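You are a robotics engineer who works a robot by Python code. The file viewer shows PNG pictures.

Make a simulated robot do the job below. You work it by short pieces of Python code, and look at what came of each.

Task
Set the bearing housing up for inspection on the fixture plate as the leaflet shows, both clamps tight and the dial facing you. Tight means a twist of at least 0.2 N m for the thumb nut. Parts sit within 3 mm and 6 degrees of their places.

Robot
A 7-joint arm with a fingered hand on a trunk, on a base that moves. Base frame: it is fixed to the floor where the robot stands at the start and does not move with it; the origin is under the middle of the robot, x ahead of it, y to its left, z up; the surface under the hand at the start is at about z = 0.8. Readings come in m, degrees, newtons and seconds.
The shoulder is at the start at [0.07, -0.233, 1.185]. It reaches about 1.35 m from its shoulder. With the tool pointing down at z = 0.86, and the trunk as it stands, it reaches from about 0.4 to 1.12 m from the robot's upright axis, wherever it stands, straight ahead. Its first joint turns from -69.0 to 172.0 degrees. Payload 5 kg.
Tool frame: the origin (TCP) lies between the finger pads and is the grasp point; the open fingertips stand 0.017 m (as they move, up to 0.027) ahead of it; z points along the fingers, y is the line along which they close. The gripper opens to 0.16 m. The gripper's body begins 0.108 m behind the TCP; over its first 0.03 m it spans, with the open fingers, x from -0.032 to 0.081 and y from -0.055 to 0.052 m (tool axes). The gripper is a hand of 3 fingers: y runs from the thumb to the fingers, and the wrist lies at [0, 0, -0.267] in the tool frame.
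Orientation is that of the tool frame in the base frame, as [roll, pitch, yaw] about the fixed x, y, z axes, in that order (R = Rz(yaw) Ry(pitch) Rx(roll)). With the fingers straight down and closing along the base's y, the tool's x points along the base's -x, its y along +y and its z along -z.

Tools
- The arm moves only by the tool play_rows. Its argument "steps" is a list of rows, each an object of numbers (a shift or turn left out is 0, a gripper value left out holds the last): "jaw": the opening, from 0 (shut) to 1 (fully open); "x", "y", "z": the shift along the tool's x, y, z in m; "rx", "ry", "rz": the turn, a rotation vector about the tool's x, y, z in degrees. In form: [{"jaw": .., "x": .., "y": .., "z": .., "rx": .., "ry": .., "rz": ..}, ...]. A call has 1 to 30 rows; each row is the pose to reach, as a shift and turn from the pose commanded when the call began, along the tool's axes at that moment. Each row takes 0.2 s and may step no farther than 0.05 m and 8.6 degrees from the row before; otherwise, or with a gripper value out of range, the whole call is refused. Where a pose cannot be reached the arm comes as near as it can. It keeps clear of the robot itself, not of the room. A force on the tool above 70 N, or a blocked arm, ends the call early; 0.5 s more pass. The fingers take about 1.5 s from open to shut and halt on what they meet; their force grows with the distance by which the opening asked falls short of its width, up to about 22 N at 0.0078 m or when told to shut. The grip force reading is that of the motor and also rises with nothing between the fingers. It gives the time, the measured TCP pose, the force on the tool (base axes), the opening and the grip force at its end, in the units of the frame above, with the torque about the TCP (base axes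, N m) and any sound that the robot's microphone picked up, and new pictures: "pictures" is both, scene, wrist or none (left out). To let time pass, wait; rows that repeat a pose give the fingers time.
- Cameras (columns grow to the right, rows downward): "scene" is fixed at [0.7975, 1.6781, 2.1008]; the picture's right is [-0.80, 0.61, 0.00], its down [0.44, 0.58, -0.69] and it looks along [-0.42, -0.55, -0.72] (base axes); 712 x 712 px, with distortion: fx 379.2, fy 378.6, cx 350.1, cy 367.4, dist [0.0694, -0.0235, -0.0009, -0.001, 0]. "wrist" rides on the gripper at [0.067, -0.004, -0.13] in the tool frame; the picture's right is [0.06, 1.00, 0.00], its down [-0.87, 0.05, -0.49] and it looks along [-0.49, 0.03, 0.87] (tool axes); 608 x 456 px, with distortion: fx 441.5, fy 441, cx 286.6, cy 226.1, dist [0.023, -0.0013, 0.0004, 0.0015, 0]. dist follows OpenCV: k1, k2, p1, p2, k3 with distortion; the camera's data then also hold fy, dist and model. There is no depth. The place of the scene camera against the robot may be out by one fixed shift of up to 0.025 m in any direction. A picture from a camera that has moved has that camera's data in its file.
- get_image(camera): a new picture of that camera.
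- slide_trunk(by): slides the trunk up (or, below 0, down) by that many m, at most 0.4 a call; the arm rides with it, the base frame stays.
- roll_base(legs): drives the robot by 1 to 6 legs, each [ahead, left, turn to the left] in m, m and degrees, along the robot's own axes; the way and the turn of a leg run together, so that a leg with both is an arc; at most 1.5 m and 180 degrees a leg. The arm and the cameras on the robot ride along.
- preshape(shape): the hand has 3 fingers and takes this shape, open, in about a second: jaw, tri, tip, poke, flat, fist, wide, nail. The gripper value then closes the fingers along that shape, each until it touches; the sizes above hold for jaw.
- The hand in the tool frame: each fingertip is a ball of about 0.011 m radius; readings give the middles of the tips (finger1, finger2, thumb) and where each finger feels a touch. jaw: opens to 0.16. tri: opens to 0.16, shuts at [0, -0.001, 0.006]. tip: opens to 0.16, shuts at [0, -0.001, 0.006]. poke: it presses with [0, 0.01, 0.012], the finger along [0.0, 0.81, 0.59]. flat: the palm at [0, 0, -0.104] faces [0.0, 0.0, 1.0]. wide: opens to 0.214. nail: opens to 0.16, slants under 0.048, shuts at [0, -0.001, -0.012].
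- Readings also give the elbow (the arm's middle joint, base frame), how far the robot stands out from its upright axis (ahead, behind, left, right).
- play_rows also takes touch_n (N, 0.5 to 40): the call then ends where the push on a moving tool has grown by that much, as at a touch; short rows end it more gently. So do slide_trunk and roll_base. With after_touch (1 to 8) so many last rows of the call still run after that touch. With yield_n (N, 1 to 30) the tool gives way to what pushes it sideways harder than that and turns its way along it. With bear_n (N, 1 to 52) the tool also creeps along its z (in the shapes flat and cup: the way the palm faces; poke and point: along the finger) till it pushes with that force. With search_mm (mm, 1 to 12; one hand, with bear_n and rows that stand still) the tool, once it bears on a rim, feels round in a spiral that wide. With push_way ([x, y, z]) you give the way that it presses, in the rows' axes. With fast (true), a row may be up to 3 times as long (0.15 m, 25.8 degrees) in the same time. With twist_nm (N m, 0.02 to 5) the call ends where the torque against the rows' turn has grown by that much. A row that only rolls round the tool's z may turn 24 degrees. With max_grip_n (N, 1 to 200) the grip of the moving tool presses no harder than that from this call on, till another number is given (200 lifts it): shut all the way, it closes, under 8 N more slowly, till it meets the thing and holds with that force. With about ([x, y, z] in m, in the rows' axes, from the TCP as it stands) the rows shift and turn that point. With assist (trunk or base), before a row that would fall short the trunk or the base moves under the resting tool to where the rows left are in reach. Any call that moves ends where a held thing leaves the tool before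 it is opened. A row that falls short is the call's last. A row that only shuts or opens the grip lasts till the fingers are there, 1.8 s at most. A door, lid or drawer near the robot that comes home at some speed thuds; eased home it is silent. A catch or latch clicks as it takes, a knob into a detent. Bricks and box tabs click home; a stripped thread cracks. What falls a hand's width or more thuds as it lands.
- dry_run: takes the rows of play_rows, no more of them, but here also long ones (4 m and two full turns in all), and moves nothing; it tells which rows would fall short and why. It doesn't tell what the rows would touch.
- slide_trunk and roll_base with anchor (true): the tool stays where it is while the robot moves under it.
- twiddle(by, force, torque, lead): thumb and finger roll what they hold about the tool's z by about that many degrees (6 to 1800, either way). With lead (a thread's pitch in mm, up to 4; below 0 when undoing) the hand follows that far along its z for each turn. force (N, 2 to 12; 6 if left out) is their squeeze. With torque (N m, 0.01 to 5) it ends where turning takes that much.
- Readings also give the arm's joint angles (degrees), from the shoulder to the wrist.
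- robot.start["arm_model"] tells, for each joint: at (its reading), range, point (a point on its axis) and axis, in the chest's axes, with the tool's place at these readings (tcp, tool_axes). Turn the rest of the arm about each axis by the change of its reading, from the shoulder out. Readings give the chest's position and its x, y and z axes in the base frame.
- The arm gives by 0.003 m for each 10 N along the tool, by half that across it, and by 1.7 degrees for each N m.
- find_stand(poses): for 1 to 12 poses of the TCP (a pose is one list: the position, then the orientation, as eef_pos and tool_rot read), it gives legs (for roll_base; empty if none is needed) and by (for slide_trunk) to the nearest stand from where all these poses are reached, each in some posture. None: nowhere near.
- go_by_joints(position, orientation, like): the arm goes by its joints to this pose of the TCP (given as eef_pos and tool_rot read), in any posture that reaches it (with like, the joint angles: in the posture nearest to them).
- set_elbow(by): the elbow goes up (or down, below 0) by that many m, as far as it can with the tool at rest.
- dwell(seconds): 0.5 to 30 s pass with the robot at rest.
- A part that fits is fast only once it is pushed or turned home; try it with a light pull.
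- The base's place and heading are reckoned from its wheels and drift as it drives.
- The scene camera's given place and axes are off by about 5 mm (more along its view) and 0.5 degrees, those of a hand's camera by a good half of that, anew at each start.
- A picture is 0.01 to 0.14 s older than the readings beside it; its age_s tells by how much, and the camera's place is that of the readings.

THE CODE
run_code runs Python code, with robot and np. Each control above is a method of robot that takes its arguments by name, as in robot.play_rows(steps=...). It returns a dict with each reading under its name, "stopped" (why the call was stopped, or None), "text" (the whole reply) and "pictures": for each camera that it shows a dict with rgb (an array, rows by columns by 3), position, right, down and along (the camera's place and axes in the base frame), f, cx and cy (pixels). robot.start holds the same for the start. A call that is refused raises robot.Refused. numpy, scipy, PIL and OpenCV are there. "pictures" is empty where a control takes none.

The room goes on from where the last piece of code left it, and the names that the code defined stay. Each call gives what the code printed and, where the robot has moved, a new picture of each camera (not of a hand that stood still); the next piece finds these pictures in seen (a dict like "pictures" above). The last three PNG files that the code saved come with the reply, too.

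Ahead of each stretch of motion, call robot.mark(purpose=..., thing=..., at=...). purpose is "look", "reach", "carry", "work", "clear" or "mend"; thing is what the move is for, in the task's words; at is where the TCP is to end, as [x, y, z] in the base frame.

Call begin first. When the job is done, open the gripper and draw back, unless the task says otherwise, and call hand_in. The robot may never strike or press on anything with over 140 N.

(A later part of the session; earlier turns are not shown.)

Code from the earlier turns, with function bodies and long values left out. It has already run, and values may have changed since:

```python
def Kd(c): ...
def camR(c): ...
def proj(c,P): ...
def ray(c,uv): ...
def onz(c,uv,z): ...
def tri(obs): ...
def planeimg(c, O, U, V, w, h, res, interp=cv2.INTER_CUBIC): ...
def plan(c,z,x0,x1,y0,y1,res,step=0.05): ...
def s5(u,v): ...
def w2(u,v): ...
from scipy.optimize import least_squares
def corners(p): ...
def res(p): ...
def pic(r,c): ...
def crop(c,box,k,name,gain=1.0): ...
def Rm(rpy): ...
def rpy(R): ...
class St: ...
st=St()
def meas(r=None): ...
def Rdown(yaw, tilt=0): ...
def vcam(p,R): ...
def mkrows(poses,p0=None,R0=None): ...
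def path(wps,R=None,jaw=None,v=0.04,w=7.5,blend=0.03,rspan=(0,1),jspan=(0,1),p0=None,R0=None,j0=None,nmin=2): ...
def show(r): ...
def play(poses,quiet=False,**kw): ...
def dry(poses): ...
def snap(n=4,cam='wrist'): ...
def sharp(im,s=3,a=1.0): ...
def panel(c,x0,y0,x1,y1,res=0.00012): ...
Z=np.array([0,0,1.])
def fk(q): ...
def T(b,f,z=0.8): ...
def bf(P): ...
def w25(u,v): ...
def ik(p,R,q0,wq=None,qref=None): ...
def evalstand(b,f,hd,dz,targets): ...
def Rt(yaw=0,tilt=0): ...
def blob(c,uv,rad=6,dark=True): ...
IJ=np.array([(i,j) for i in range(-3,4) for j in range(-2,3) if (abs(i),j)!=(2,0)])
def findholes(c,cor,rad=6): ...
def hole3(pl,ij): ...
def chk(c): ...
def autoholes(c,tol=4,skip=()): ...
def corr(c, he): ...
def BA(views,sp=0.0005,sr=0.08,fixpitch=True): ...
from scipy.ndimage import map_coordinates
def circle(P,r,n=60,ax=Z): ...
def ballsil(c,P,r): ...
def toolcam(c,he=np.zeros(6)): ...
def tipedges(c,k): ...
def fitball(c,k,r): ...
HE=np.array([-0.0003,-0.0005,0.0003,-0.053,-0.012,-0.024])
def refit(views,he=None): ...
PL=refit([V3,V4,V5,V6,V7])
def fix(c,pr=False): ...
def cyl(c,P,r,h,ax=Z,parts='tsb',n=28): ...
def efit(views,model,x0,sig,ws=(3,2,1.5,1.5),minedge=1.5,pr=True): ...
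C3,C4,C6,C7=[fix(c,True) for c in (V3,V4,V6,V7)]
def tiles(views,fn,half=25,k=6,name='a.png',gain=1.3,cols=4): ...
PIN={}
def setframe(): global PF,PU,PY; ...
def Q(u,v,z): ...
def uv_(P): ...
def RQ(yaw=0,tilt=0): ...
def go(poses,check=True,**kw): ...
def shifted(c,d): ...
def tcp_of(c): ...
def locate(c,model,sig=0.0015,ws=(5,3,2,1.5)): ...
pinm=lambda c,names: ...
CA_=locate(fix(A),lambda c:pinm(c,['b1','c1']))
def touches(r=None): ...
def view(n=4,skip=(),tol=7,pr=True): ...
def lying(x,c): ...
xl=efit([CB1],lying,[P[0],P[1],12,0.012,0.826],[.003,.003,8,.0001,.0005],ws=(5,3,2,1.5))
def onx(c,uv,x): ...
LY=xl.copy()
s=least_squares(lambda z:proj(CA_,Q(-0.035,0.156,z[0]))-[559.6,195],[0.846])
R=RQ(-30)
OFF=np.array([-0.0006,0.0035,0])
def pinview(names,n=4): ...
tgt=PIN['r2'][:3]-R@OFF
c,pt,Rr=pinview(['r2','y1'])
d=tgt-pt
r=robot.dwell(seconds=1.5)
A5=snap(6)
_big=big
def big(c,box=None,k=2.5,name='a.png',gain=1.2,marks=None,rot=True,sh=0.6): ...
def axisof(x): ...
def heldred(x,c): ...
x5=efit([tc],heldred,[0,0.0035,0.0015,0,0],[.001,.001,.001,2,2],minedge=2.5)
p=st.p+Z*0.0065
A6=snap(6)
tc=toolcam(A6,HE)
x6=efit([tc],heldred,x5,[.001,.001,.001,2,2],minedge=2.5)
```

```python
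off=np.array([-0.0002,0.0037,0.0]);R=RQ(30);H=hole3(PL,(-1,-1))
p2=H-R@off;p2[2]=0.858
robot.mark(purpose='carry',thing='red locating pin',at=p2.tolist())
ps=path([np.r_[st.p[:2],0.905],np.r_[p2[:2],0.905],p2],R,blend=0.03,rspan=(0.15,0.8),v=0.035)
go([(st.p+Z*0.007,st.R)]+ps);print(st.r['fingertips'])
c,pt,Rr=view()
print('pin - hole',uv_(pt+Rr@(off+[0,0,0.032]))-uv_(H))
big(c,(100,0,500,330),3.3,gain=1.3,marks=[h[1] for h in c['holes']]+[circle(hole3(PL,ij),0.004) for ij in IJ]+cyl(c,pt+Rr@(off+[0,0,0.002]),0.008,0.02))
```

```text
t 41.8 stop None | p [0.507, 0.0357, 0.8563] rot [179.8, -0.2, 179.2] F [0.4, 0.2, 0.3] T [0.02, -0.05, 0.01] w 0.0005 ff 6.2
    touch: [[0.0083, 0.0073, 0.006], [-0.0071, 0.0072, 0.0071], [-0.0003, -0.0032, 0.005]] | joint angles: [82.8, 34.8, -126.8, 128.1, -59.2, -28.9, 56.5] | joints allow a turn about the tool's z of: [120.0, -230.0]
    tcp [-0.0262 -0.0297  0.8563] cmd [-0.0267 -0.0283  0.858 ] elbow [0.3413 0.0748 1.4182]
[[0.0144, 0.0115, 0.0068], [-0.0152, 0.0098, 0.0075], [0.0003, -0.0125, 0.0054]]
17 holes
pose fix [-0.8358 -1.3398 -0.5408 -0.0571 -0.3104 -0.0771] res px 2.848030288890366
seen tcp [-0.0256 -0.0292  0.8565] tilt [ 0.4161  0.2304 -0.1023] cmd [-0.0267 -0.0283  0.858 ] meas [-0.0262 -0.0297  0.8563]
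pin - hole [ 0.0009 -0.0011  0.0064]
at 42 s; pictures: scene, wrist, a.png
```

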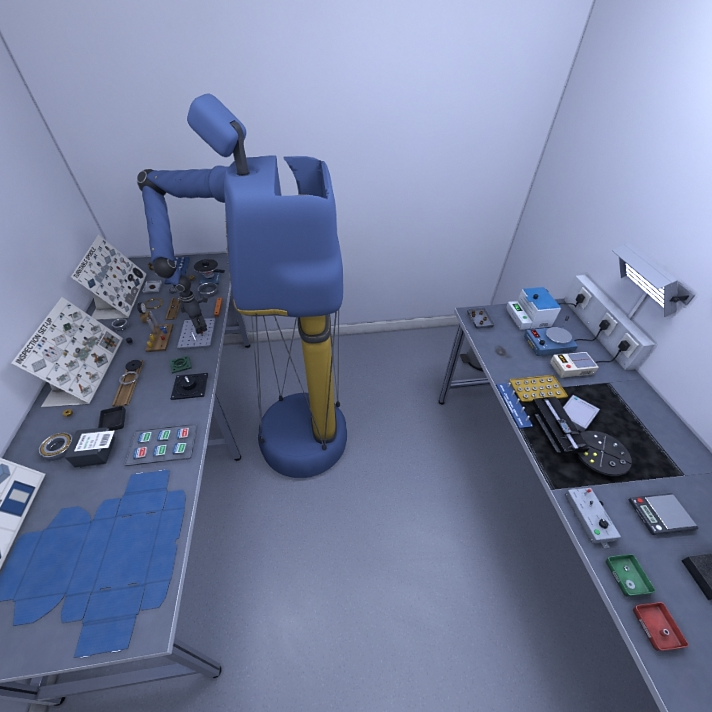

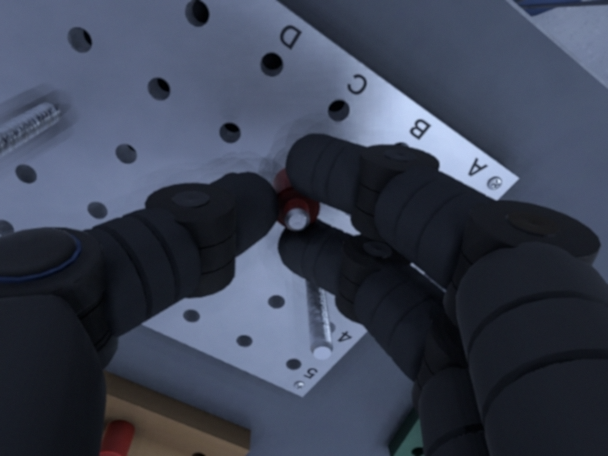

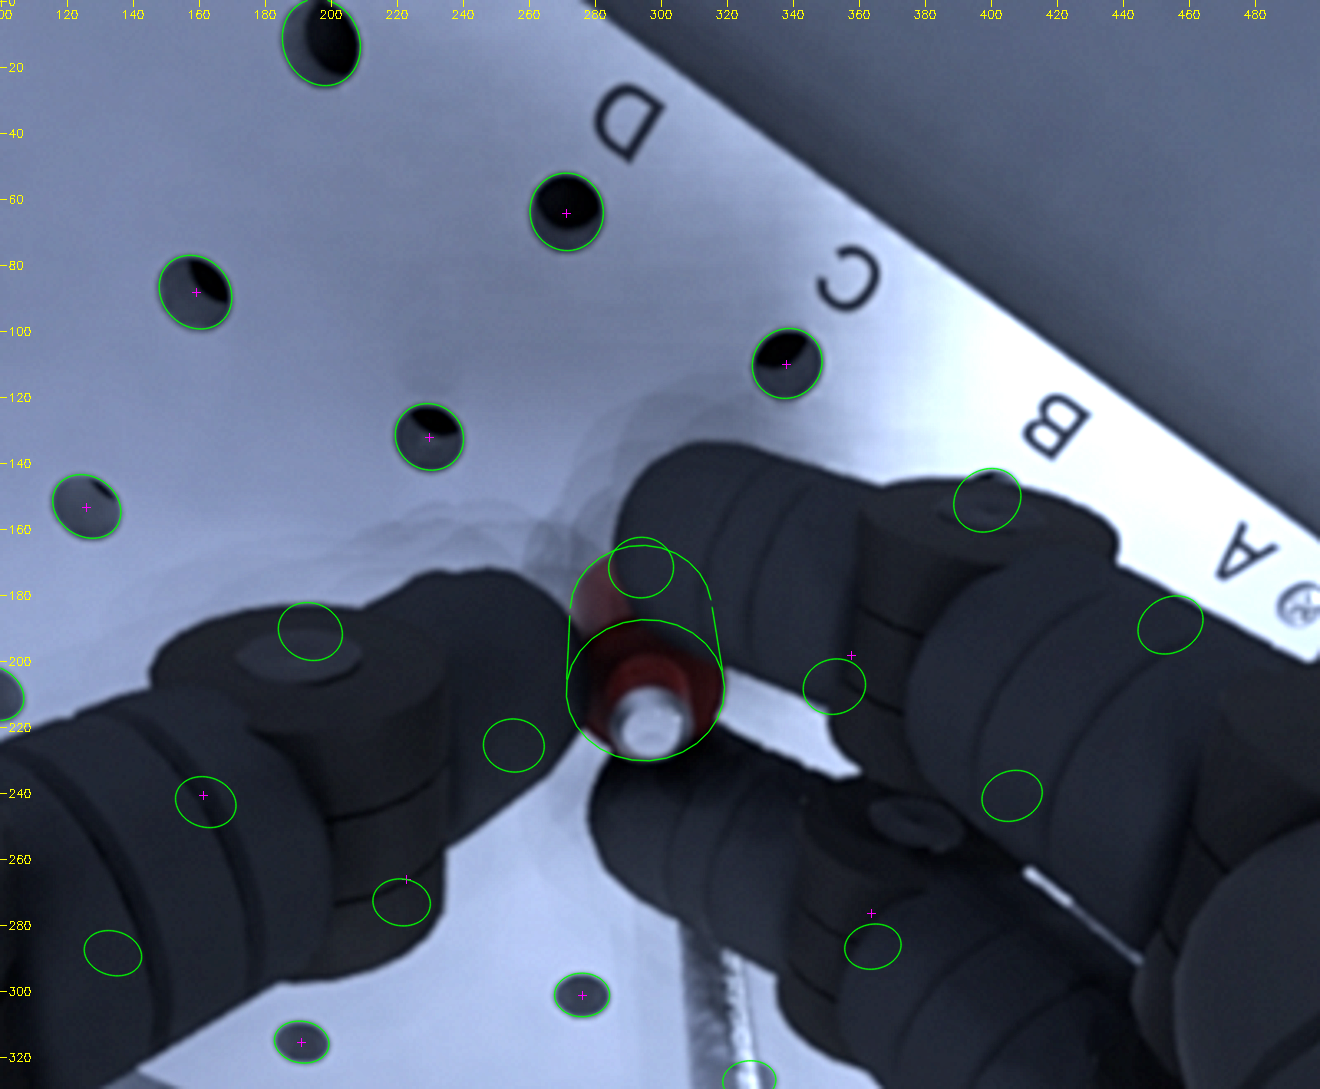

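```python
def autoholes(c,tol=7,skip=()):
    g=c['rgb'].astype(float).mean(2);o=[]
    for ij in IJ:
        if tuple(ij) in skip: continue
        P=hole3(PL,ij);q=proj(corr(c,HE),P);d=np.linalg.norm(P-c['position']);rad=0.0044/d*441+2
        if not(0<q[0]<608 and 0<q[1]<456):continue
        u=blob(c,q,rad)
        if u is None or np.linalg.norm(u-q)>tol:continue
        t=np.linspace(0,2*np.pi,24);ring=map_coordinates(g,[u[1]+(rad+1.5)*np.sin(t),u[0]+(rad+1.5)*np.cos(t)],order=1)
        if ring.min()>0.72*np.median(ring) and np.median(ring)>60 and g[int(u[1]+.5),int(u[0]+.5)]<0.8*np.median(ring):o.append((ij,u))
    c['holes']=o
    for it in range(3):
        if len(c['holes'])<4:break
        d=fix(c);e=np.array([np.linalg.norm(proj(d,hole3(PL,h[0]))-h[1]) for h in c['holes']])
        c['holes']=[h for h,k in zip(c['holes'],e) if k<max(0.6,0.6*e.max()) or e.max()<0.6]
    print(len(c['holes']),'holes')
c,pt,Rr=view(6)
tc=toolcam(c,HE);x7=efit([tc],heldred,[-0.0002,0.0037,0.002,0,0],[.001,.001,.00001,2,2],minedge=2.5)
e=pt+Rr@(off+[0,0,0.032])-H;print('pin - hole',e@PU,e@PF,e[2])
def sink(dxy,dz,touch=4,step=0.003,**kw):
    p0=st.p+np.r_[dxy[:2],0];n=max(2,int(np.ceil(abs(dz)/step)))
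    return go([(p0+Z*dz*k/n,st.R) for k in range(1,n+1)],touch_n=touch,**kw)
robot.mark(purpose='work',thing='red locating pin',at=(H+Z*0.022).tolist())
sink(-e,-(pt[2]-0.8385));print(st.r['fingertips'])
c,pt,Rr=view()
```

```text
11 holes
pose fix [-0.3088 -1.6572 -0.343   0.0056 -0.1503 -0.035 ] res px 0.13590581920804048
seen tcp [-0.0257 -0.0293  0.8563] tilt [ 0.2593  0.1598 -0.1441] cmd [-0.0267 -0.0283  0.858 ] meas [-0.0262 -0.0297  0.8563]
fit [ 0.0001  0.004   0.002   0.456  -0.2954] med px 0.26 used [55]
pin - hole 0.0009234052154476736 -0.0011115817358048191 0.006128707520853038
t 43.8 stop stopped in row 6: the force on the tool changed by as much as was asked; the commanded pose now lies on the row's line, as far along as the tool got | p [0.5092, 0.0356, 0.8387] rot [179.7, -0.2, 179.2] F [0.7, 0.6, 0.8] T [0.0, 0.01, -0.01] w 0.0004 ff 6.3
    touch: [[0.0081, 0.0064, 0.0063], [-0.0068, 0.0074, 0.0068], [-0.0001, -0.0027, 0.0044]] | joint angles: [80.7, 35.2, -125.7, 126.6, -59.2, -29.6, 54.8] | joints allow a turn about the tool's z of: [120.0, -230.0] | stopped in row 6: the force on the tool changed by as much as was asked; the commanded pose now lies on the row's line, as far along as the tool got
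    tcp [-0.0272 -0.0278  0.8387] cmd [-0.0272 -0.0278  0.8387] elbow [0.3447 0.0704 1.3978]
[[0.0158, 0.0103, 0.0056], [-0.0152, 0.0098, 0.0075], [0.0003, -0.0125, 0.0054]]
8 holes
pose fix [-0.4025 -1.7407  0.4888 -0.071  -0.0266 -0.0078] res px 0.14249949705116405
seen tcp [-0.0268 -0.0278  0.8384] tilt [ 0.0181 -0.1424  0.0622] cmd [-0.0272 -0.0278  0.8387] meas [-0.0272 -0.0278  0.8387]
at 44 s; pictures: scene, wrist
```

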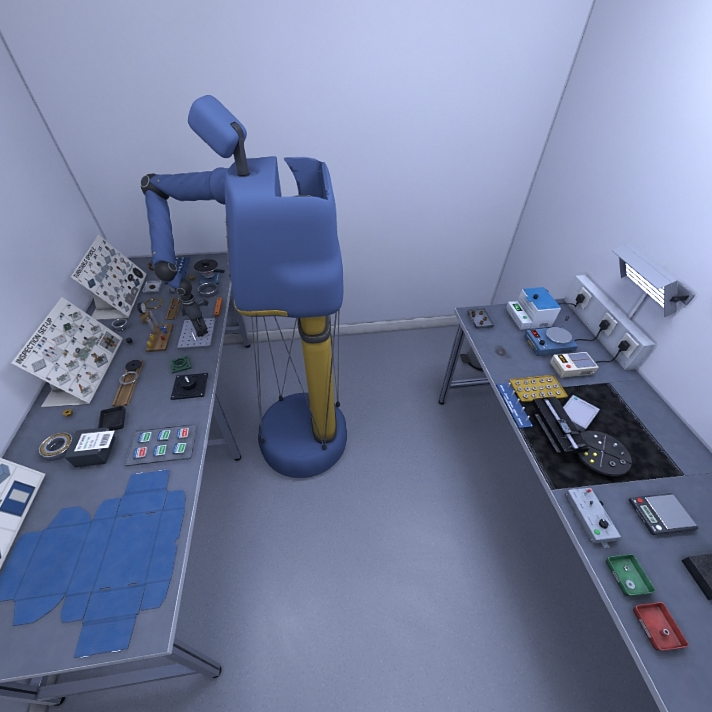

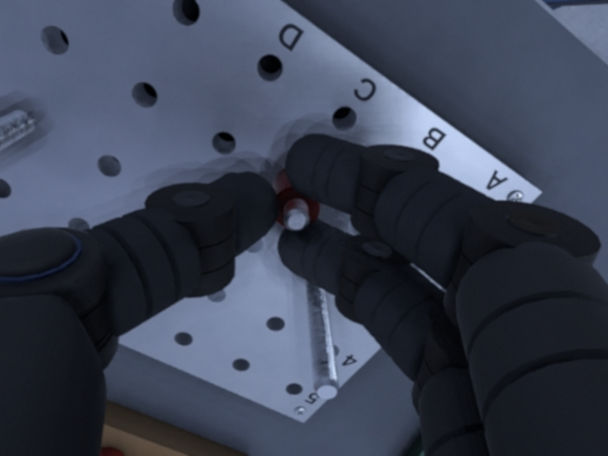

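```python
p0=st.p.copy()
go([(p0-Z*0.0015,st.R),(p0-Z*0.003,st.R),(p0-Z*0.003,st.R),(p0-Z*0.003,st.R)]);print(st.r['fingertips'])
go([(p0,st.R),(p0+Z*0.0015,st.R),(p0+Z*0.003,st.R),(p0+Z*0.003,st.R),(p0+Z*0.003,st.R)]);print(st.r['fingertips'])
c,pt,Rr=view(6)
tc=toolcam(c,HE);x8=efit([tc],heldred,[-0.0002,0.0037,0.002,0,0],[.001,.001,.00001,2,2],minedge=2.5)
big(tc,(250,150,340,250),7,'a.png',gain=2,marks=heldred(x7,tc))
```

```text
t 44.8 stop None | p [0.5087, 0.0341, 0.8386] rot [179.6, -0.1, 179.2] F [1.7, 1.2, 4.4] T [0.04, 0.02, 0.0] w 0.0007 ff 8.8
    mean force: [1.35, 1.22, 5.47] | touch: [[0.0078, 0.0073, 0.0061], [-0.0086, 0.006, 0.0075], [-0.0002, -0.0033, 0.0055]] | joint angles: [80.6, 35.4, -125.7, 126.5, -59.0, -29.7, 54.4] | joints allow a turn about the tool's z of: [120.0, -230.0]
    tcp [-0.0257 -0.0275  0.8386] cmd [-0.0272 -0.0278  0.8357] elbow [0.3443 0.0697 1.3948]
[[0.0158, 0.0103, 0.0056], [-0.0152, 0.0101, 0.0064], [0.0008, -0.0118, 0.0042]]
t 45.9 stop None | p [0.5095, 0.0351, 0.8415] rot [179.7, 0.0, 179.2] F [-0.9, 0.0, -0.1] T [0.02, 0.0, 0.01] w 0.0014 ff 6.7
    mean force: [0.18, 0.28, -0.32] | touch: [[0.0079, 0.0073, 0.0059], [-0.0079, 0.0072, 0.0069], [-0.0002, -0.0022, 0.0048]] | joint angles: [80.9, 35.4, -125.5, 126.8, -59.5, -29.5, 54.9] | joints allow a turn about the tool's z of: [120.0, -230.0]
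    tcp [-0.027  -0.0273  0.8415] cmd [-0.0272 -0.0278  0.8417] elbow [0.3442 0.0681 1.3972]
[[0.0149, 0.0106, 0.0059], [-0.0149, 0.0106, 0.0063], [0.0008, -0.0118, 0.0042]]
8 holes
pose fix [ 0.8506 -1.3386 -0.3791 -0.0779 -0.0532 -0.0489] res px 0.14734824088172777
seen tcp [-0.0264 -0.0273  0.8411] tilt [-0.0237 -0.1958  0.075 ] cmd [-0.0272 -0.0278  0.8417] meas [-0.027  -0.0273  0.8415]
fit [-0.0003  0.0044  0.002   1.3807  1.4748] med px 0.25 used [59]
at 46 s; pictures: scene, wrist, a.png
```

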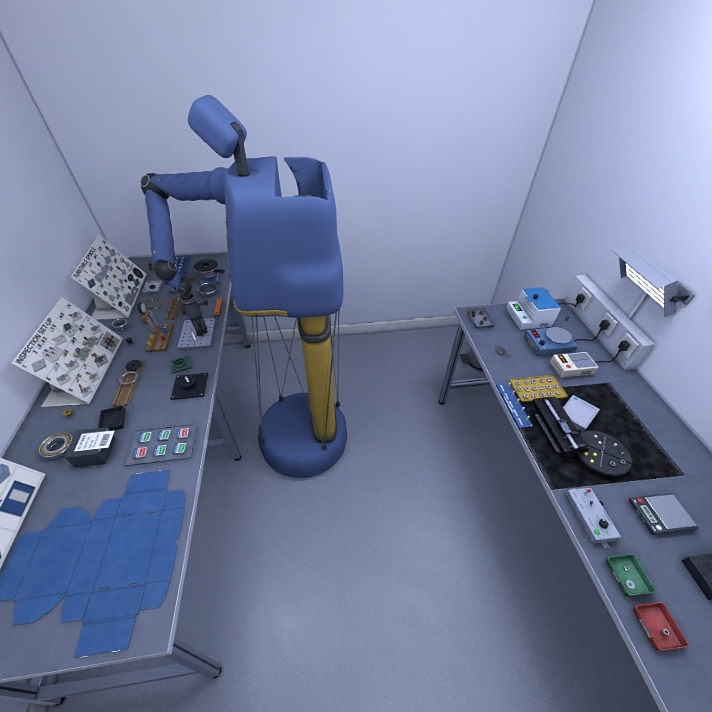

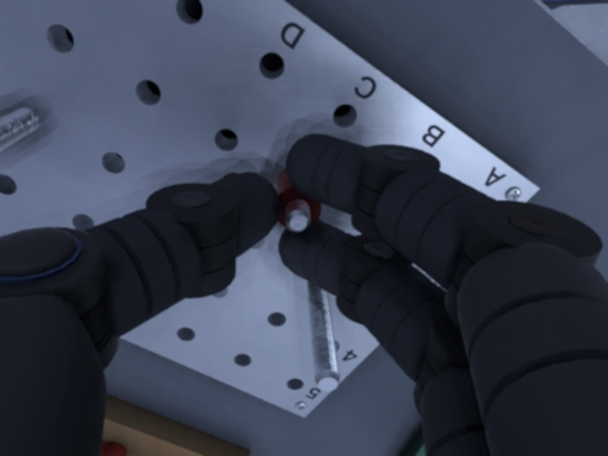

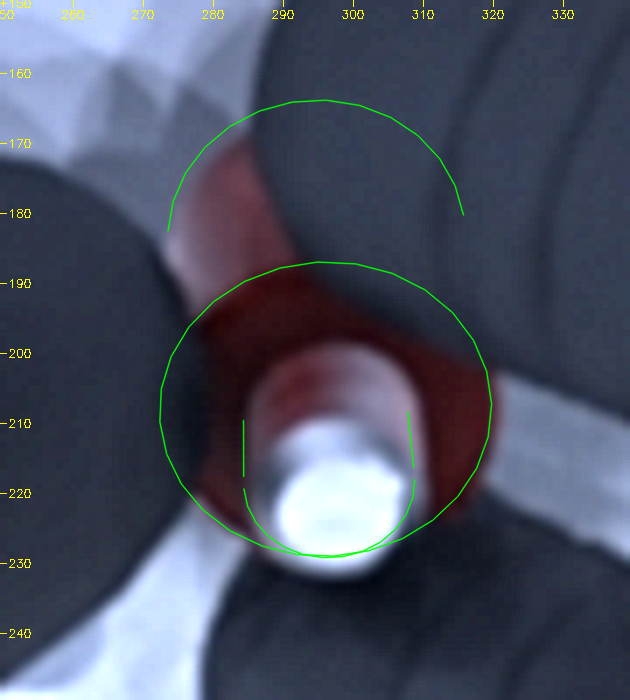

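```python
go([(p0,st.R),(p0-Z*0.002,st.R),(p0-Z*0.002,st.R)],quiet=True);show(st.r)
robot.mark(purpose='clear',thing='red locating pin',at=(p0+Z*0.06).tolist())
go([(p0-Z*0.001,st.R,0.15)],quiet=True)
R=RQ(-15);p=PIN['r1'][:3]-R@OFF;p[2]=0.874
robot.mark(purpose='reach',thing='red locating pin',at=p.tolist())
go(path([np.r_[st.p[:2],0.91],np.r_[p[:2],0.91],p],R,rspan=(0.25,0.85),blend=0.03));print(st.r['fingertips'])
c,pt,Rr=pinview(['r1','c2'])
big(c,(50,0,500,456),2.6,marks=pinm(c,['r1','y1','c2','b2']),gain=1.5)
```

```text
t 47.0 stop None | p [0.5103, 0.034, 0.838] rot [179.8, -0.1, 179.2] F [-1.0, -0.5, 2.7] T [-0.01, 0.01, 0.02] w 0.0013 ff 9.5
    touch: [[0.0085, 0.0062, 0.0059], [-0.008, 0.0066, 0.0061], [-0.0005, -0.003, 0.0057]] | joint angles: [80.5, 35.3, -125.5, 126.4, -59.2, -29.6, 54.6] | joints allow a turn about the tool's z of: [120.0, -230.0]
t 50.8 stop None | p [0.6669, -0.0516, 0.8767] rot [-179.8, 0.5, 134.7] F [-0.2, -0.1, -0.6] T [0.01, -0.02, 0.03] w 0.0251 ff 0.0
    joint angles: [84.9, 34.0, -117.7, 110.3, -62.6, -15.0, 87.9] | joints allow a turn about the tool's z of: [90.0, -260.0]
    tcp [-0.0324  0.1523  0.8767] cmd [-0.0318  0.1545  0.874 ] elbow [0.3309 0.0863 1.4393]
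[[0.0152, 0.0229, 0.0062], [-0.0148, 0.0228, 0.0073], [-0.0006, -0.0247, 0.0046]]
fit [-0.0009  0.0013 -0.001 ] med px 0.30 used [101]
seen tcp [-0.031   0.1534  0.8767] cmd [-0.0318  0.1545  0.874 ] meas [-0.0324  0.1523  0.8767]
at 51 s; pictures: scene, wrist, a.png
```

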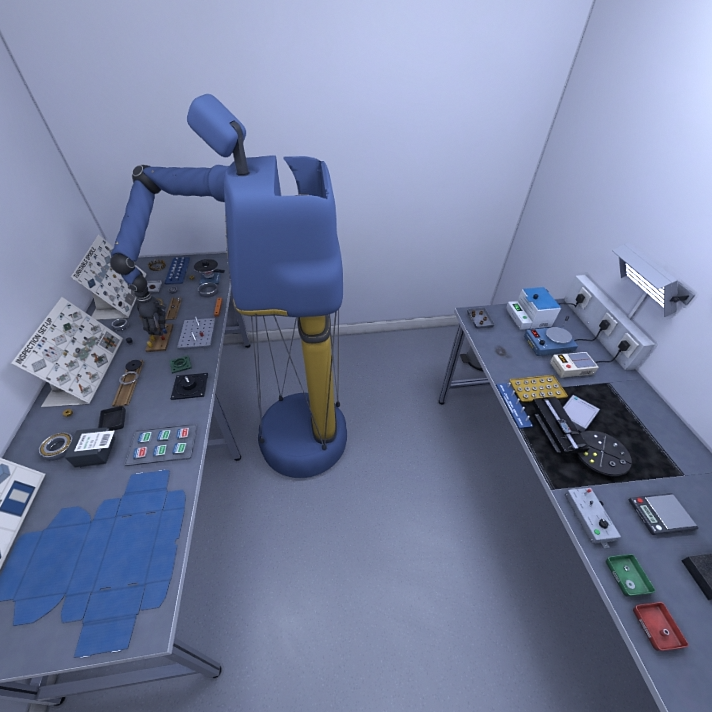

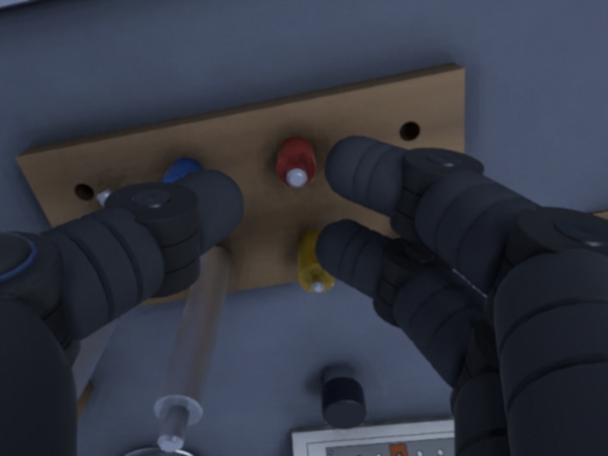

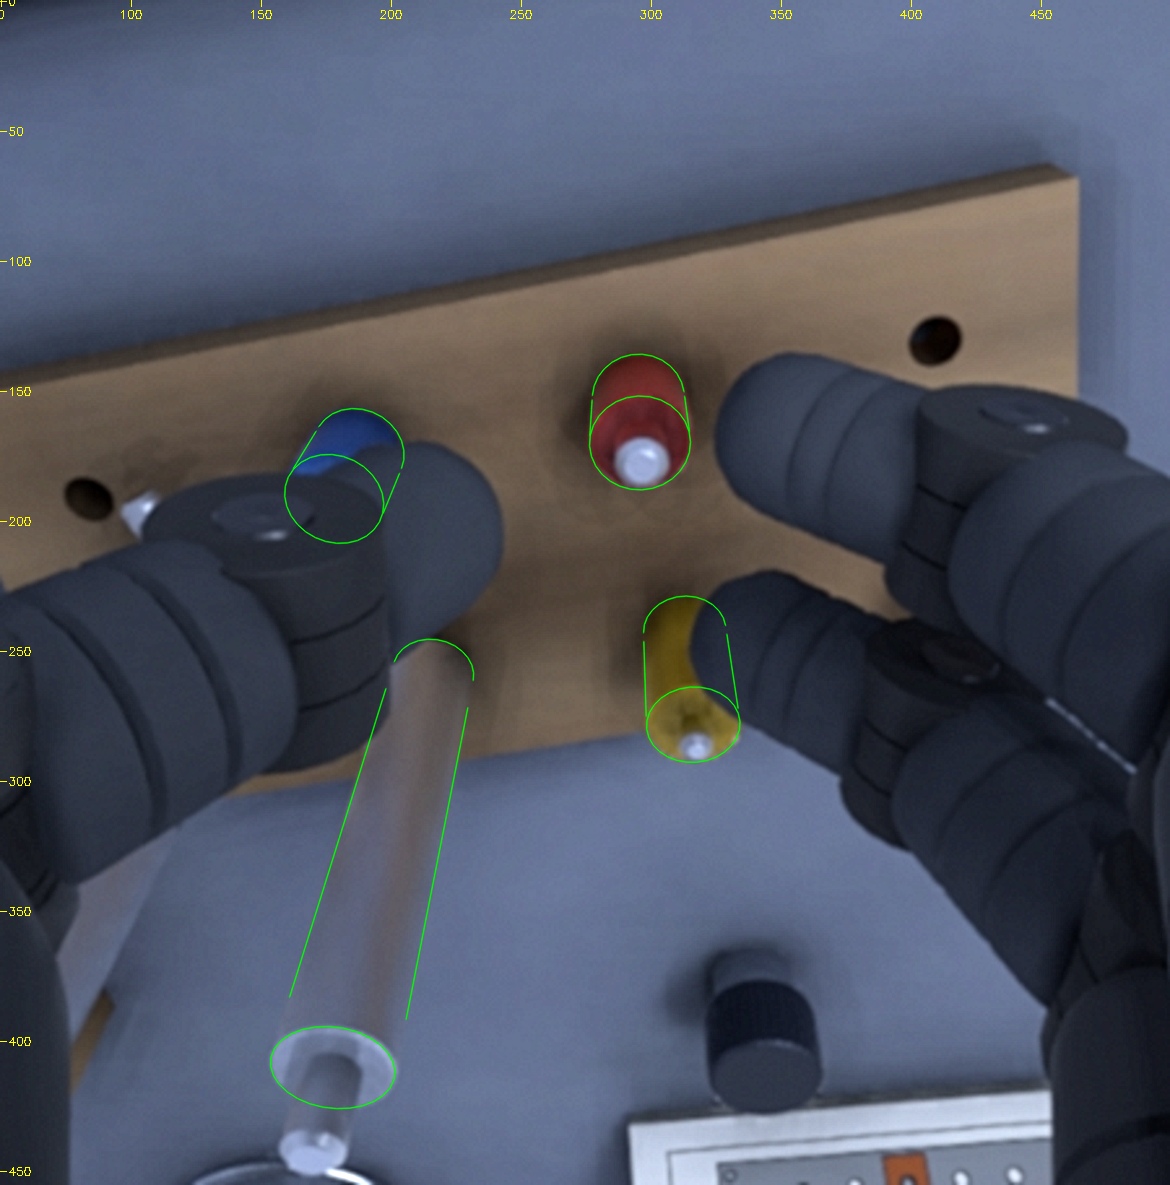

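```python
def grab(name,refs,pt,ztcp,jaw=0.012,F=9):
    R=st.R;tgt=PIN[name][:3]-R@OFF;tgt[2]=ztcp
    go(path([tgt-0.8*(pt-st.p)],R,v=0.015),quiet=True)
    c,pt,Rr=pinview(refs);print('pin in tool',Rr.T@(PIN[name][:3]-pt))
    d=tgt-pt;d[2]=0
    assert np.linalg.norm(d)<0.004
    if np.linalg.norm(d)<0.0007:d*=0
    r=go([(st.p+d,R,0.06),(st.p+d,R,jaw)],max_grip_n=F);print(r['fingertips'])
    return r
def carry(ij,yaw,zc,zh,off,lift=0.012):
    R=RQ(yaw);H=hole3(PL,ij);p2=H-R@off;p2[2]=zh
    p0=st.p+Z*lift
    ps=[(st.p+Z*lift*0.4,st.R),(p0,st.R)]+path([np.r_[st.p[:2],zc],np.r_[p2[:2],zc],p2],R,blend=0.03,rspan=(0.12,0.8),v=0.035,p0=p0)
    go(ps);print(st.r['fingertips']);return H
grab('r1',['r1','c2'],pt,0.8395)
assert 4<st.r['finger_force']<9.5
robot.mark(purpose='carry',thing='red locating pin',at=(hole3(PL,(1,1))+Z*0.022).tolist())
H=carry((1,1),8,0.892,0.858,off)
c,pt,Rr=view(6)
tc=toolcam(c,HE);x7=efit([tc],heldred,[-0.0002,0.0037,0.002,0,0],[.001,.001,.00001,2,2],minedge=2.5)
big(tc,(250,150,340,250),7,'a.png',gain=2,marks=heldred(x7,tc))
e=pt+Rr@(off+[0,0,0.032])-H;print('pin - hole',e@PU,e@PF,e[2])
```

```text
fit [-0.0001 -0.0015 -0.0023] med px 0.18 used [84]
seen tcp [-0.0312  0.157   0.8372] cmd [-0.0324  0.1554  0.8373] meas [-0.0318  0.1555  0.8387]
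pin in tool [ 0.0019  0.0034 -0.0008]
t 53.2 stop None | p [0.669, -0.0511, 0.839] rot [-179.8, 0.6, 134.7] F [0.5, -0.4, 0.4] T [0.01, -0.05, -0.02] w 0.0032 ff 6.3
    touch: [[0.0068, 0.0063, 0.005], [-0.0076, 0.0064, 0.0069], [-0.0002, -0.005, 0.0049]] | joint angles: [82.5, 32.9, -118.9, 107.6, -60.2, -16.4, 86.1] | joints allow a turn about the tool's z of: [90.0, -260.0]
    tcp [-0.0339  0.1539  0.839 ] cmd [-0.033   0.1529  0.8373] elbow [0.32   0.0854 1.4126]
[[0.0156, 0.0103, 0.0053], [-0.0153, 0.0093, 0.0073], [0.0002, -0.0148, 0.0039]]
t 55.7 stop None | p [0.5265, -0.0471, 0.8588] rot [-179.8, 0.4, 157.6] F [0.0, -0.3, -0.1] T [0.0, 0.01, 0.02] w 0.0024 ff 6.0
    touch: [[0.0072, 0.0068, 0.0054], [-0.0076, 0.0059, 0.0071], [-0.0003, -0.0039, 0.0054]] | joint angles: [84.4, 42.9, -124.6, 123.9, -58.8, -24.5, 66.4] | joints allow a turn about the tool's z of: [110.0, -240.0]
    tcp [0.0351 0.0292 0.8588] cmd [0.0337 0.0303 0.858 ] elbow [0.4064 0.0355 1.4308]
[[0.0156, 0.0103, 0.0053], [-0.0156, 0.0082, 0.006], [0.0001, -0.0137, 0.0048]]
7 holes
pose fix [ 0.5007 -1.608   1.2749 -0.038  -0.0209  0.0631] res px 0.1314212487420064
seen tcp [0.0349 0.0302 0.8586] tilt [-0.2222 -0.3142  0.3055] cmd [0.0337 0.0303 0.858 ] meas [0.0351 0.0292 0.8588]
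fit [-0.0001  0.0028  0.002  -3.6124 -0.223 ] med px 0.29 used [59]
pin - hole 0.0012408268442815032 0.00011932072622019869 0.008419194255390061
at 56 s; pictures: scene, wrist, a.png
```

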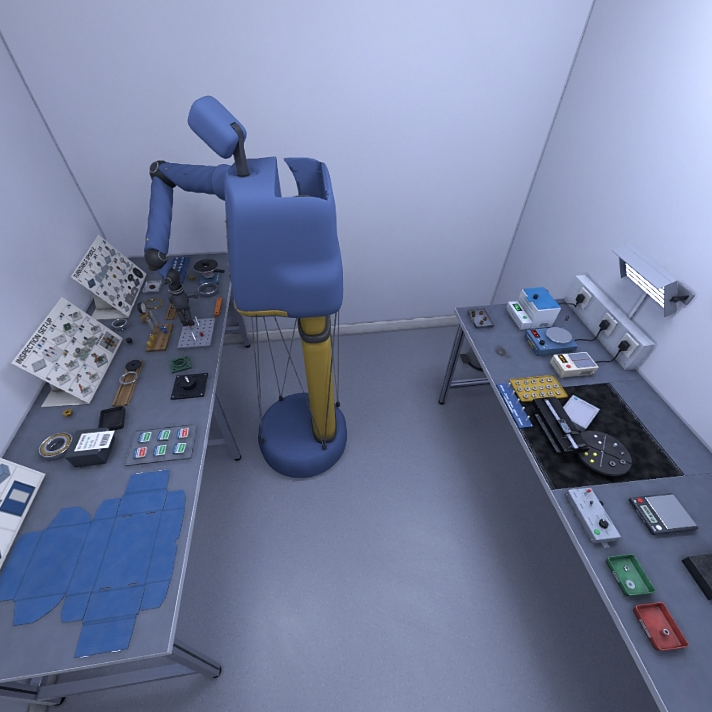

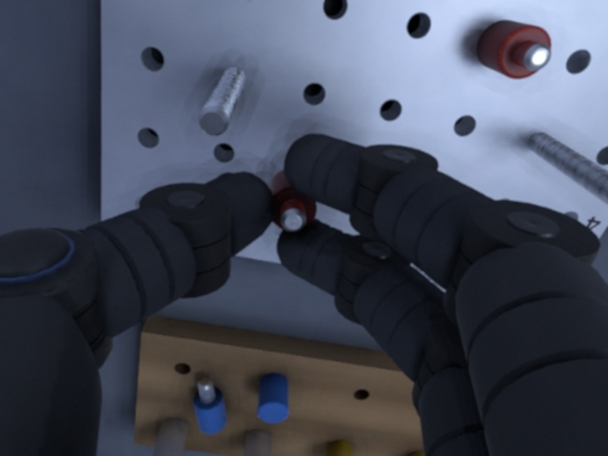

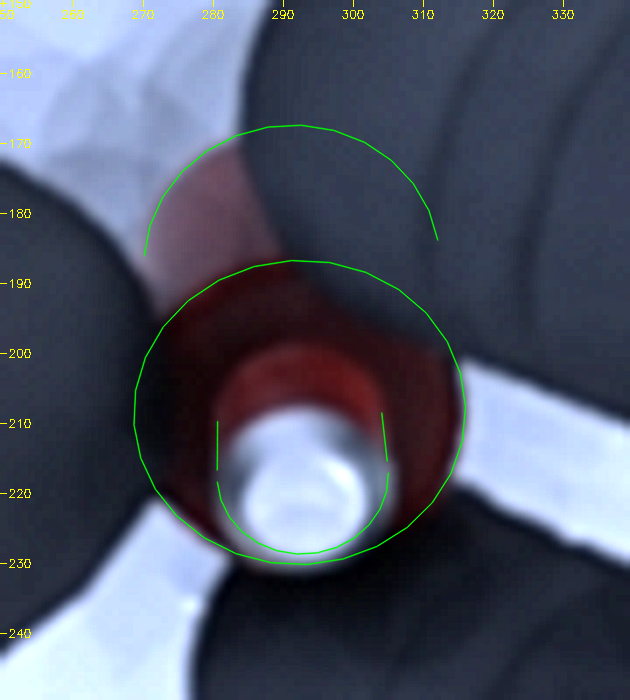

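```python
def insert(H,off,pt,Rr,zseat,L=0.032,touch=4):
    e=pt+Rr@(off+[0,0,L])-H;print('pin - hole',e@PU,e@PF,e[2])
    robot.mark(purpose='work',thing=st.thing,at=np.r_[H[:2],zseat].tolist())
    r=sink(-e,-(pt[2]-zseat)-0.002,touch=touch)
    z=meas()[0][2];print('seat?',z-zseat);return z-zseat<0.0022
def letgo(jaw=0.15):
    robot.mark(purpose='clear',thing=st.thing,at=(st.p+Z*0.05).tolist())
    go([(st.p,st.R,jaw)],quiet=True)
st.thing='red locating pin'
ok=insert(H,np.array([-0.0002,0.0028,0]),pt,Rr,0.8385)
if ok:
    letgo()
    R=RQ(-27);p=PIN['b2'][:3]-R@OFF;p[2]=0.872
    robot.mark(purpose='reach',thing='blue rest pin',at=p.tolist())
    go(path([np.r_[st.p[:2],0.90],np.r_[p[:2],0.90],p],R,rspan=(0.3,0.85),blend=0.028));print(st.r['fingertips'])
    c,pt,Rr=pinview(['b2','c1'])
    big(c,(50,0,500,456),2.6,marks=pinm(c,['b2','c1','c2'])+lying(LY,c),gain=1.5)
```

```text
pin - hole 0.002131387269780153 0.000249321975034915 0.008420537327350375
t 58.0 stop stopped in row 8: the force on the tool changed by as much as was asked; the commanded pose now lies on the row's line, as far along as the tool got | p [0.5298, -0.0454, 0.8388] rot [-179.8, 0.4, 157.6] F [0.5, -0.2, 1.8] T [0.03, 0.0, 0.0] w 0.0021 ff 8.0
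    touch: [[0.0069, 0.0057, 0.0053], [-0.0085, 0.0058, 0.0056], [-0.0006, -0.0041, 0.0053]] | joint angles: [82.4, 42.2, -124.6, 122.0, -57.6, -25.5, 65.1] | joints allow a turn about the tool's z of: [110.0, -240.0] | stopped in row 8: the force on the tool changed by as much as was asked; the commanded pose now lies on the row's line, as far along as the tool got
    tcp [0.032  0.0311 0.8388] cmd [0.032  0.0311 0.8388] elbow [0.3968 0.0364 1.4155]
seat? 0.00029999999999996696
t 61.6 stop None | p [0.6439, -0.0943, 0.8718] rot [-179.9, -0.3, 122.3] F [-0.5, -0.2, 0.4] T [0.0, 0.0, 0.0] w 0.0258 ff 0.0
    joint angles: [85.1, 38.9, -117.7, 110.6, -62.2, -14.0, 95.4] | joints allow a turn about the tool's z of: [80.0, -270.0]
    tcp [0.016  0.1543 0.8718] cmd [0.0178 0.1539 0.872 ] elbow [0.37   0.0616 1.4385]
[[0.0154, 0.023, 0.0063], [-0.0157, 0.0232, 0.0064], [-0.0009, -0.024, 0.0049]]
fit [-0.0006 -0.0011 -0.0005] med px 0.28 used [112]
seen tcp [0.0164 0.1543 0.8726] cmd [0.0178 0.1539 0.872 ] meas [0.016  0.1543 0.8718]
at 62 s; pictures: scene, wrist, a.png
```

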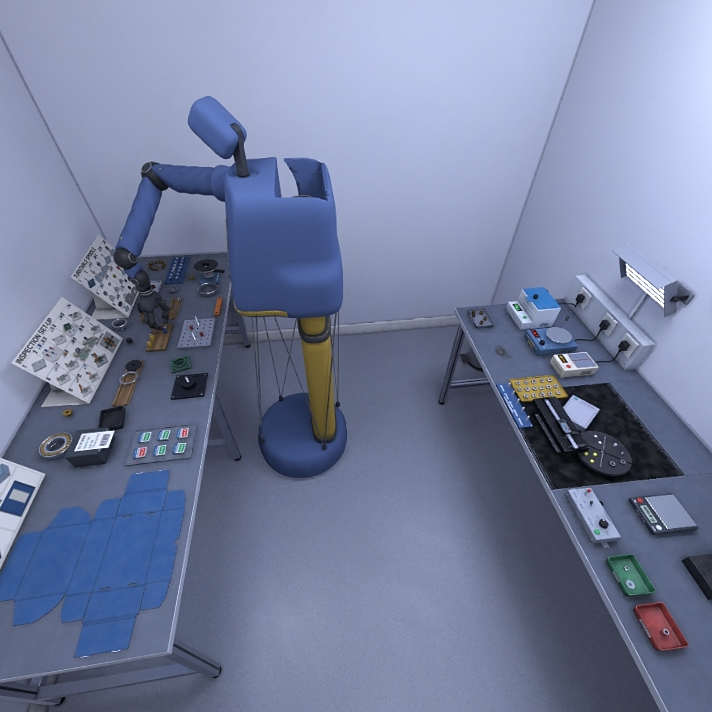

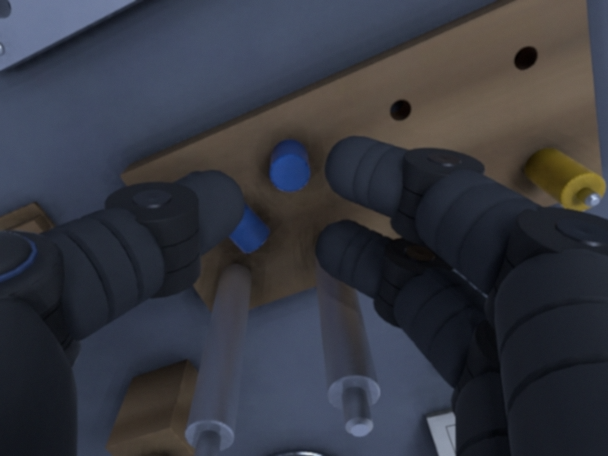

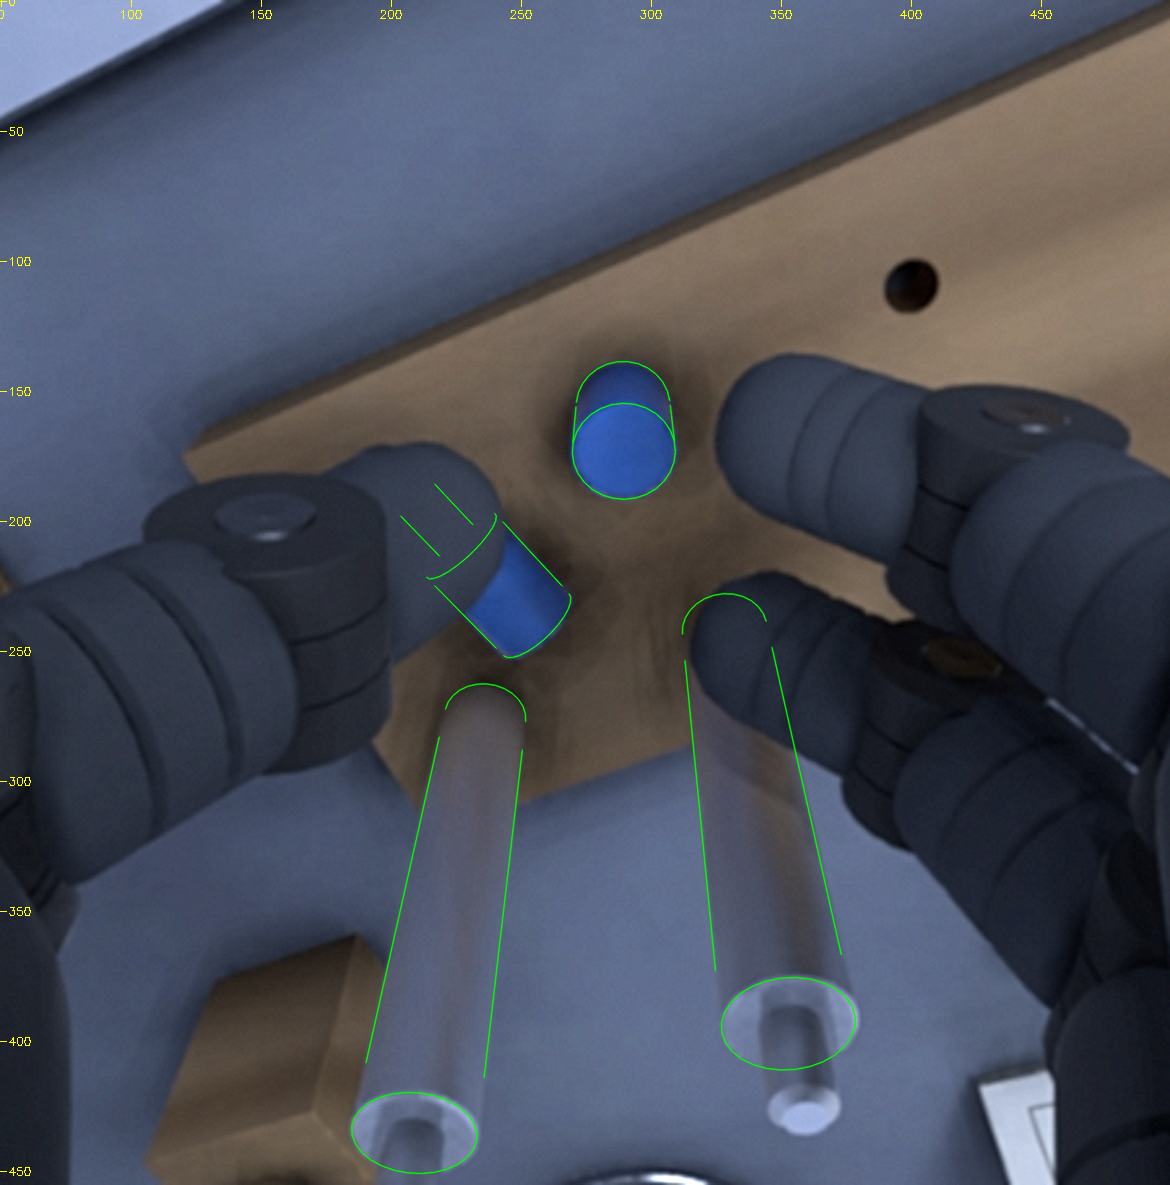

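```python
st.thing='blue rest pin'
grab('b2',['b2'],pt,0.8395)
assert 4<st.r['finger_force']<9.5
def held(x,c): return cyl(c,x[:3],0.0079,0.02,ax=axisof(x),parts='tb')
Bp=snap(6);tc=toolcam(Bp,HE);xa=efit([tc],held,[-0.0002,0.0033,0.0012,0,0],[.001,.001,.00001,.01,.01],minedge=2.5)
big(tc,(250,150,340,250),7,'b.png',gain=2,marks=held(xa,tc))
robot.mark(purpose='carry',thing=st.thing,at=(hole3(PL,(-1,1))+Z*0.022).tolist())
H=carry((-1,1),-30,0.888,0.858,np.r_[xa[:2],0])
c,pt,Rr=view(6)
tc=toolcam(c,HE);x7=efit([tc],held,xa,[.001,.001,.00001,.01,.01],minedge=2.5)
big(tc,(250,150,340,250),7,'a.png',gain=2,marks=held(x7,tc))
```

```text
fit [ 0.0004  0.0002 -0.0007] med px 0.39 used [59]
seen tcp [0.0204 0.1535 0.8395] cmd [0.019  0.1536 0.839 ] meas [0.0175 0.1526 0.8392]
pin in tool [0.0003 0.006  0.0015]
t 64.0 stop None | p [0.6437, -0.0954, 0.8395] rot [-180.0, -0.2, 122.4] F [0.0, -0.2, 0.0] T [-0.01, 0.01, 0.03] w 0.0041 ff 8.6
    touch: [[0.0073, 0.0076, 0.0059], [-0.0076, 0.0081, 0.006], [-0.0009, -0.0038, 0.0045]] | joint angles: [82.6, 38.2, -118.7, 108.0, -59.7, -15.4, 93.3] | joints allow a turn about the tool's z of: [80.0, -270.0]
    tcp [0.0171 0.1546 0.8395] cmd [0.0164 0.1539 0.839 ] elbow [0.3651 0.0604 1.4188]
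[[0.0135, 0.0116, 0.0061], [-0.0153, 0.011, 0.0065], [0.0003, -0.0128, 0.0038]]
fit [ 0.0003  0.0034  0.0012  0.     -0.    ] med px 0.26 used [35]
t 66.3 stop None | p [0.5574, 0.0046, 0.8577] rot [-179.9, -0.3, 119.5] F [-0.6, -0.2, -1.0] T [0.01, 0.0, 0.0] w 0.0041 ff 6.2
    touch: [[0.0086, 0.0075, 0.0062], [-0.0074, 0.0077, 0.0062], [-0.0009, -0.003, 0.0049]] | joint angles: [80.8, 37.1, -119.4, 122.6, -63.4, -24.5, 110.7] | joints allow a turn about the tool's z of: [60.0, -290.0]
    tcp [-0.0251  0.0295  0.8577] cmd [-0.0269  0.0286  0.858 ] elbow [0.356  0.064  1.4039]
[[0.0135, 0.0116, 0.0061], [-0.0142, 0.0099, 0.0055], [0.0003, -0.0128, 0.0038]]
9 holes
pose fix [ 0.0303  0.7396  1.7557 -0.0129 -0.0987  0.0437] res px 0.17008557761055698
seen tcp [-0.024   0.0295  0.8572] tilt [0.1623 0.2171 0.1103] cmd [-0.0269  0.0286  0.858 ] meas [-0.0251  0.0295  0.8577]
fit [0.0002 0.0039 0.0012 0.0002 0.0001] med px 0.29 used [33]
at 66 s; pictures: scene, wrist, b.png, a.png
```

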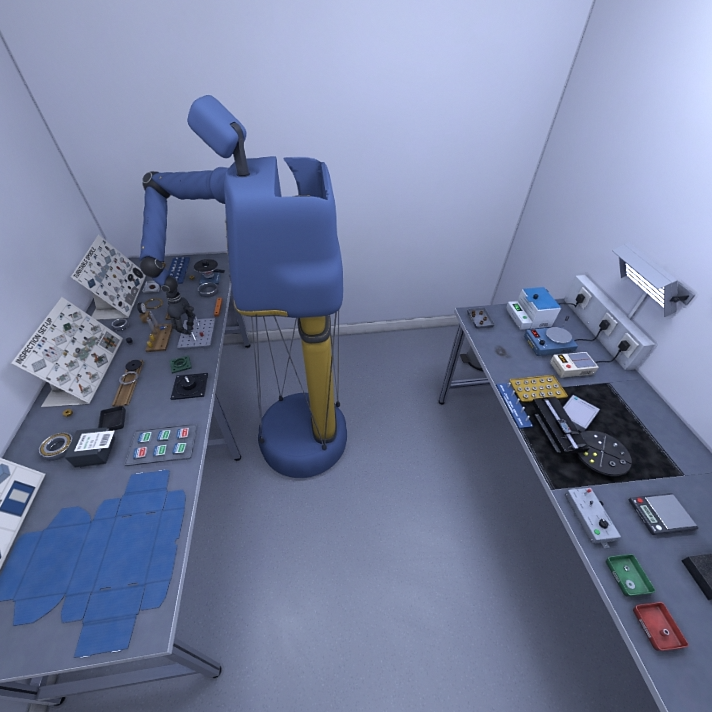

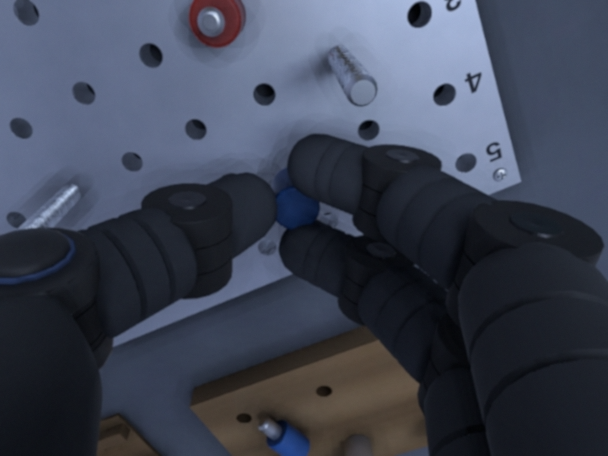

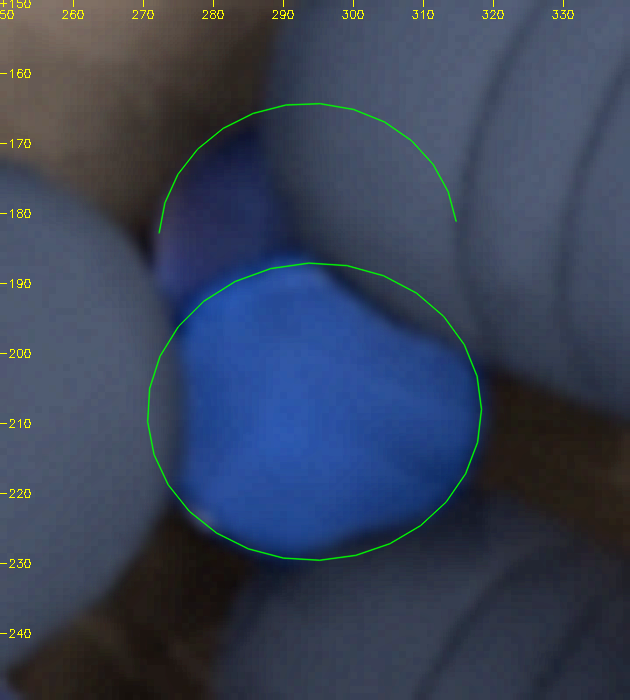

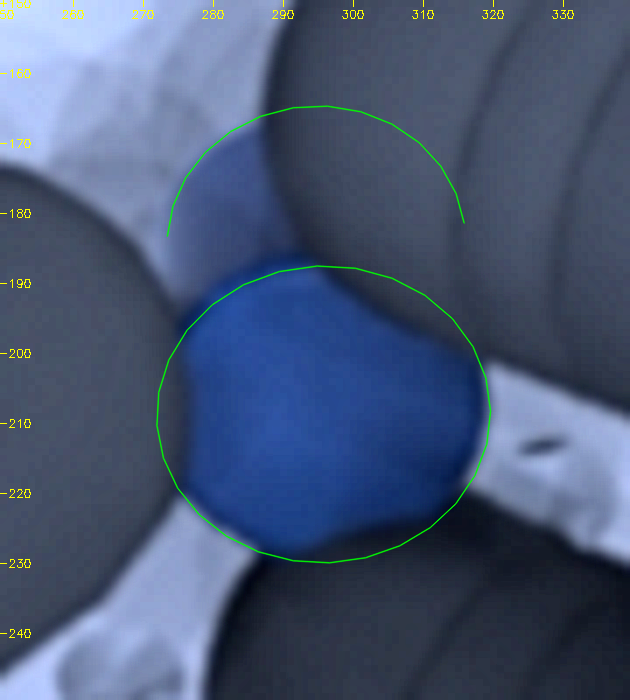

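```python
ok=insert(H,np.array([0.0001,0.0037,0]),pt,Rr,0.8390)
if ok:
    letgo()
    R=RQ(LY[2]);p=Q(LY[0],LY[1],0.868)+R[:,0]*0.0035
    robot.mark(purpose='mend',thing='dropped blue rest pin',at=p.tolist())
    go(path([np.r_[st.p[:2],0.90],np.r_[p[:2],0.90]-PF*0.02,p],R,jaw=0.17,rspan=(0.25,0.7),blend=0.028));print(st.r['fingertips'])
    c,pt,Rr=pinview(['c1'])
    xl=efit([c],lying,LY,[.002,.002,4,.0001,.0002]);print(LY)
    big(c,(50,0,500,456),2.6,marks=pinm(c,['c1','c2'])+lying(xl,c),gain=1.5)
for n,uv in dict(G1=(253.7,162),A1=(406.7,55.3),A5=(473,167),G5=(325,264.3)).items():print(n,uv_(onz(C3,uv,0.818)))
```

```text
pin - hole 0.0027263890089427676 0.001073944265996139 0.0070243872528897855
t 68.5 stop stopped in row 7: the force on the tool changed by as much as was asked; the commanded pose now lies on the row's line, as far along as the tool got | p [0.5575, 0.0082, 0.8389] rot [-179.9, -0.3, 119.5] F [-0.7, -1.4, 2.1] T [-0.02, -0.02, -0.02] w 0.0037 ff 7.6
    touch: [[0.0085, 0.0068, 0.0052], [-0.0067, 0.007, 0.0061], [-0.001, -0.004, 0.005]] | joint angles: [79.0, 36.5, -119.5, 121.0, -62.4, -25.5, 109.5] | joints allow a turn about the tool's z of: [60.0, -280.0] | stopped in row 7: the force on the tool changed by as much as was asked; the commanded pose now lies on the row's line, as far along as the tool got
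    tcp [-0.0282  0.0277  0.8389] cmd [-0.0282  0.0277  0.8389] elbow [0.3526 0.0639 1.3868]
seat? -9.999999999998899e-05
t 72.9 stop None | p [0.642, -0.1273, 0.8678] rot [-180.0, 0.1, 164.0] F [0.6, -0.2, 0.6] T [-0.01, 0.01, -0.03] w 0.0259 ff 0.1
    joint angles: [86.5, 40.5, -120.1, 108.7, -59.9, -12.9, 50.2] | joints allow a turn about the tool's z of: [120.0, -230.0]
    tcp [0.0454 0.1694 0.8678] cmd [0.0475 0.1711 0.868 ] elbow [0.3831 0.0558 1.4495]
[[0.0153, 0.0238, 0.0071], [-0.0143, 0.0248, 0.0067], [-0.0001, -0.0253, 0.0049]]
fit [-0.0001  0.0004 -0.0017] med px 0.08 used [39]
seen tcp [0.0464 0.1706 0.8679] cmd [0.0475 0.1711 0.868 ] meas [0.0454 0.1694 0.8678]
fit [ 0.0469  0.1755 14.6733  0.012   0.8267] med px 0.22 used [60]
[ 0.0466  0.1745 14.6101  0.012   0.8267]
G1 [ 0.1088 -0.0773  0.818 ]
A1 [-0.1086 -0.0776  0.818 ]
A5 [-0.1085  0.0786  0.818 ]
G5 [0.1079 0.0788 0.818 ]
at 73 s; pictures: scene, wrist, a.png
```

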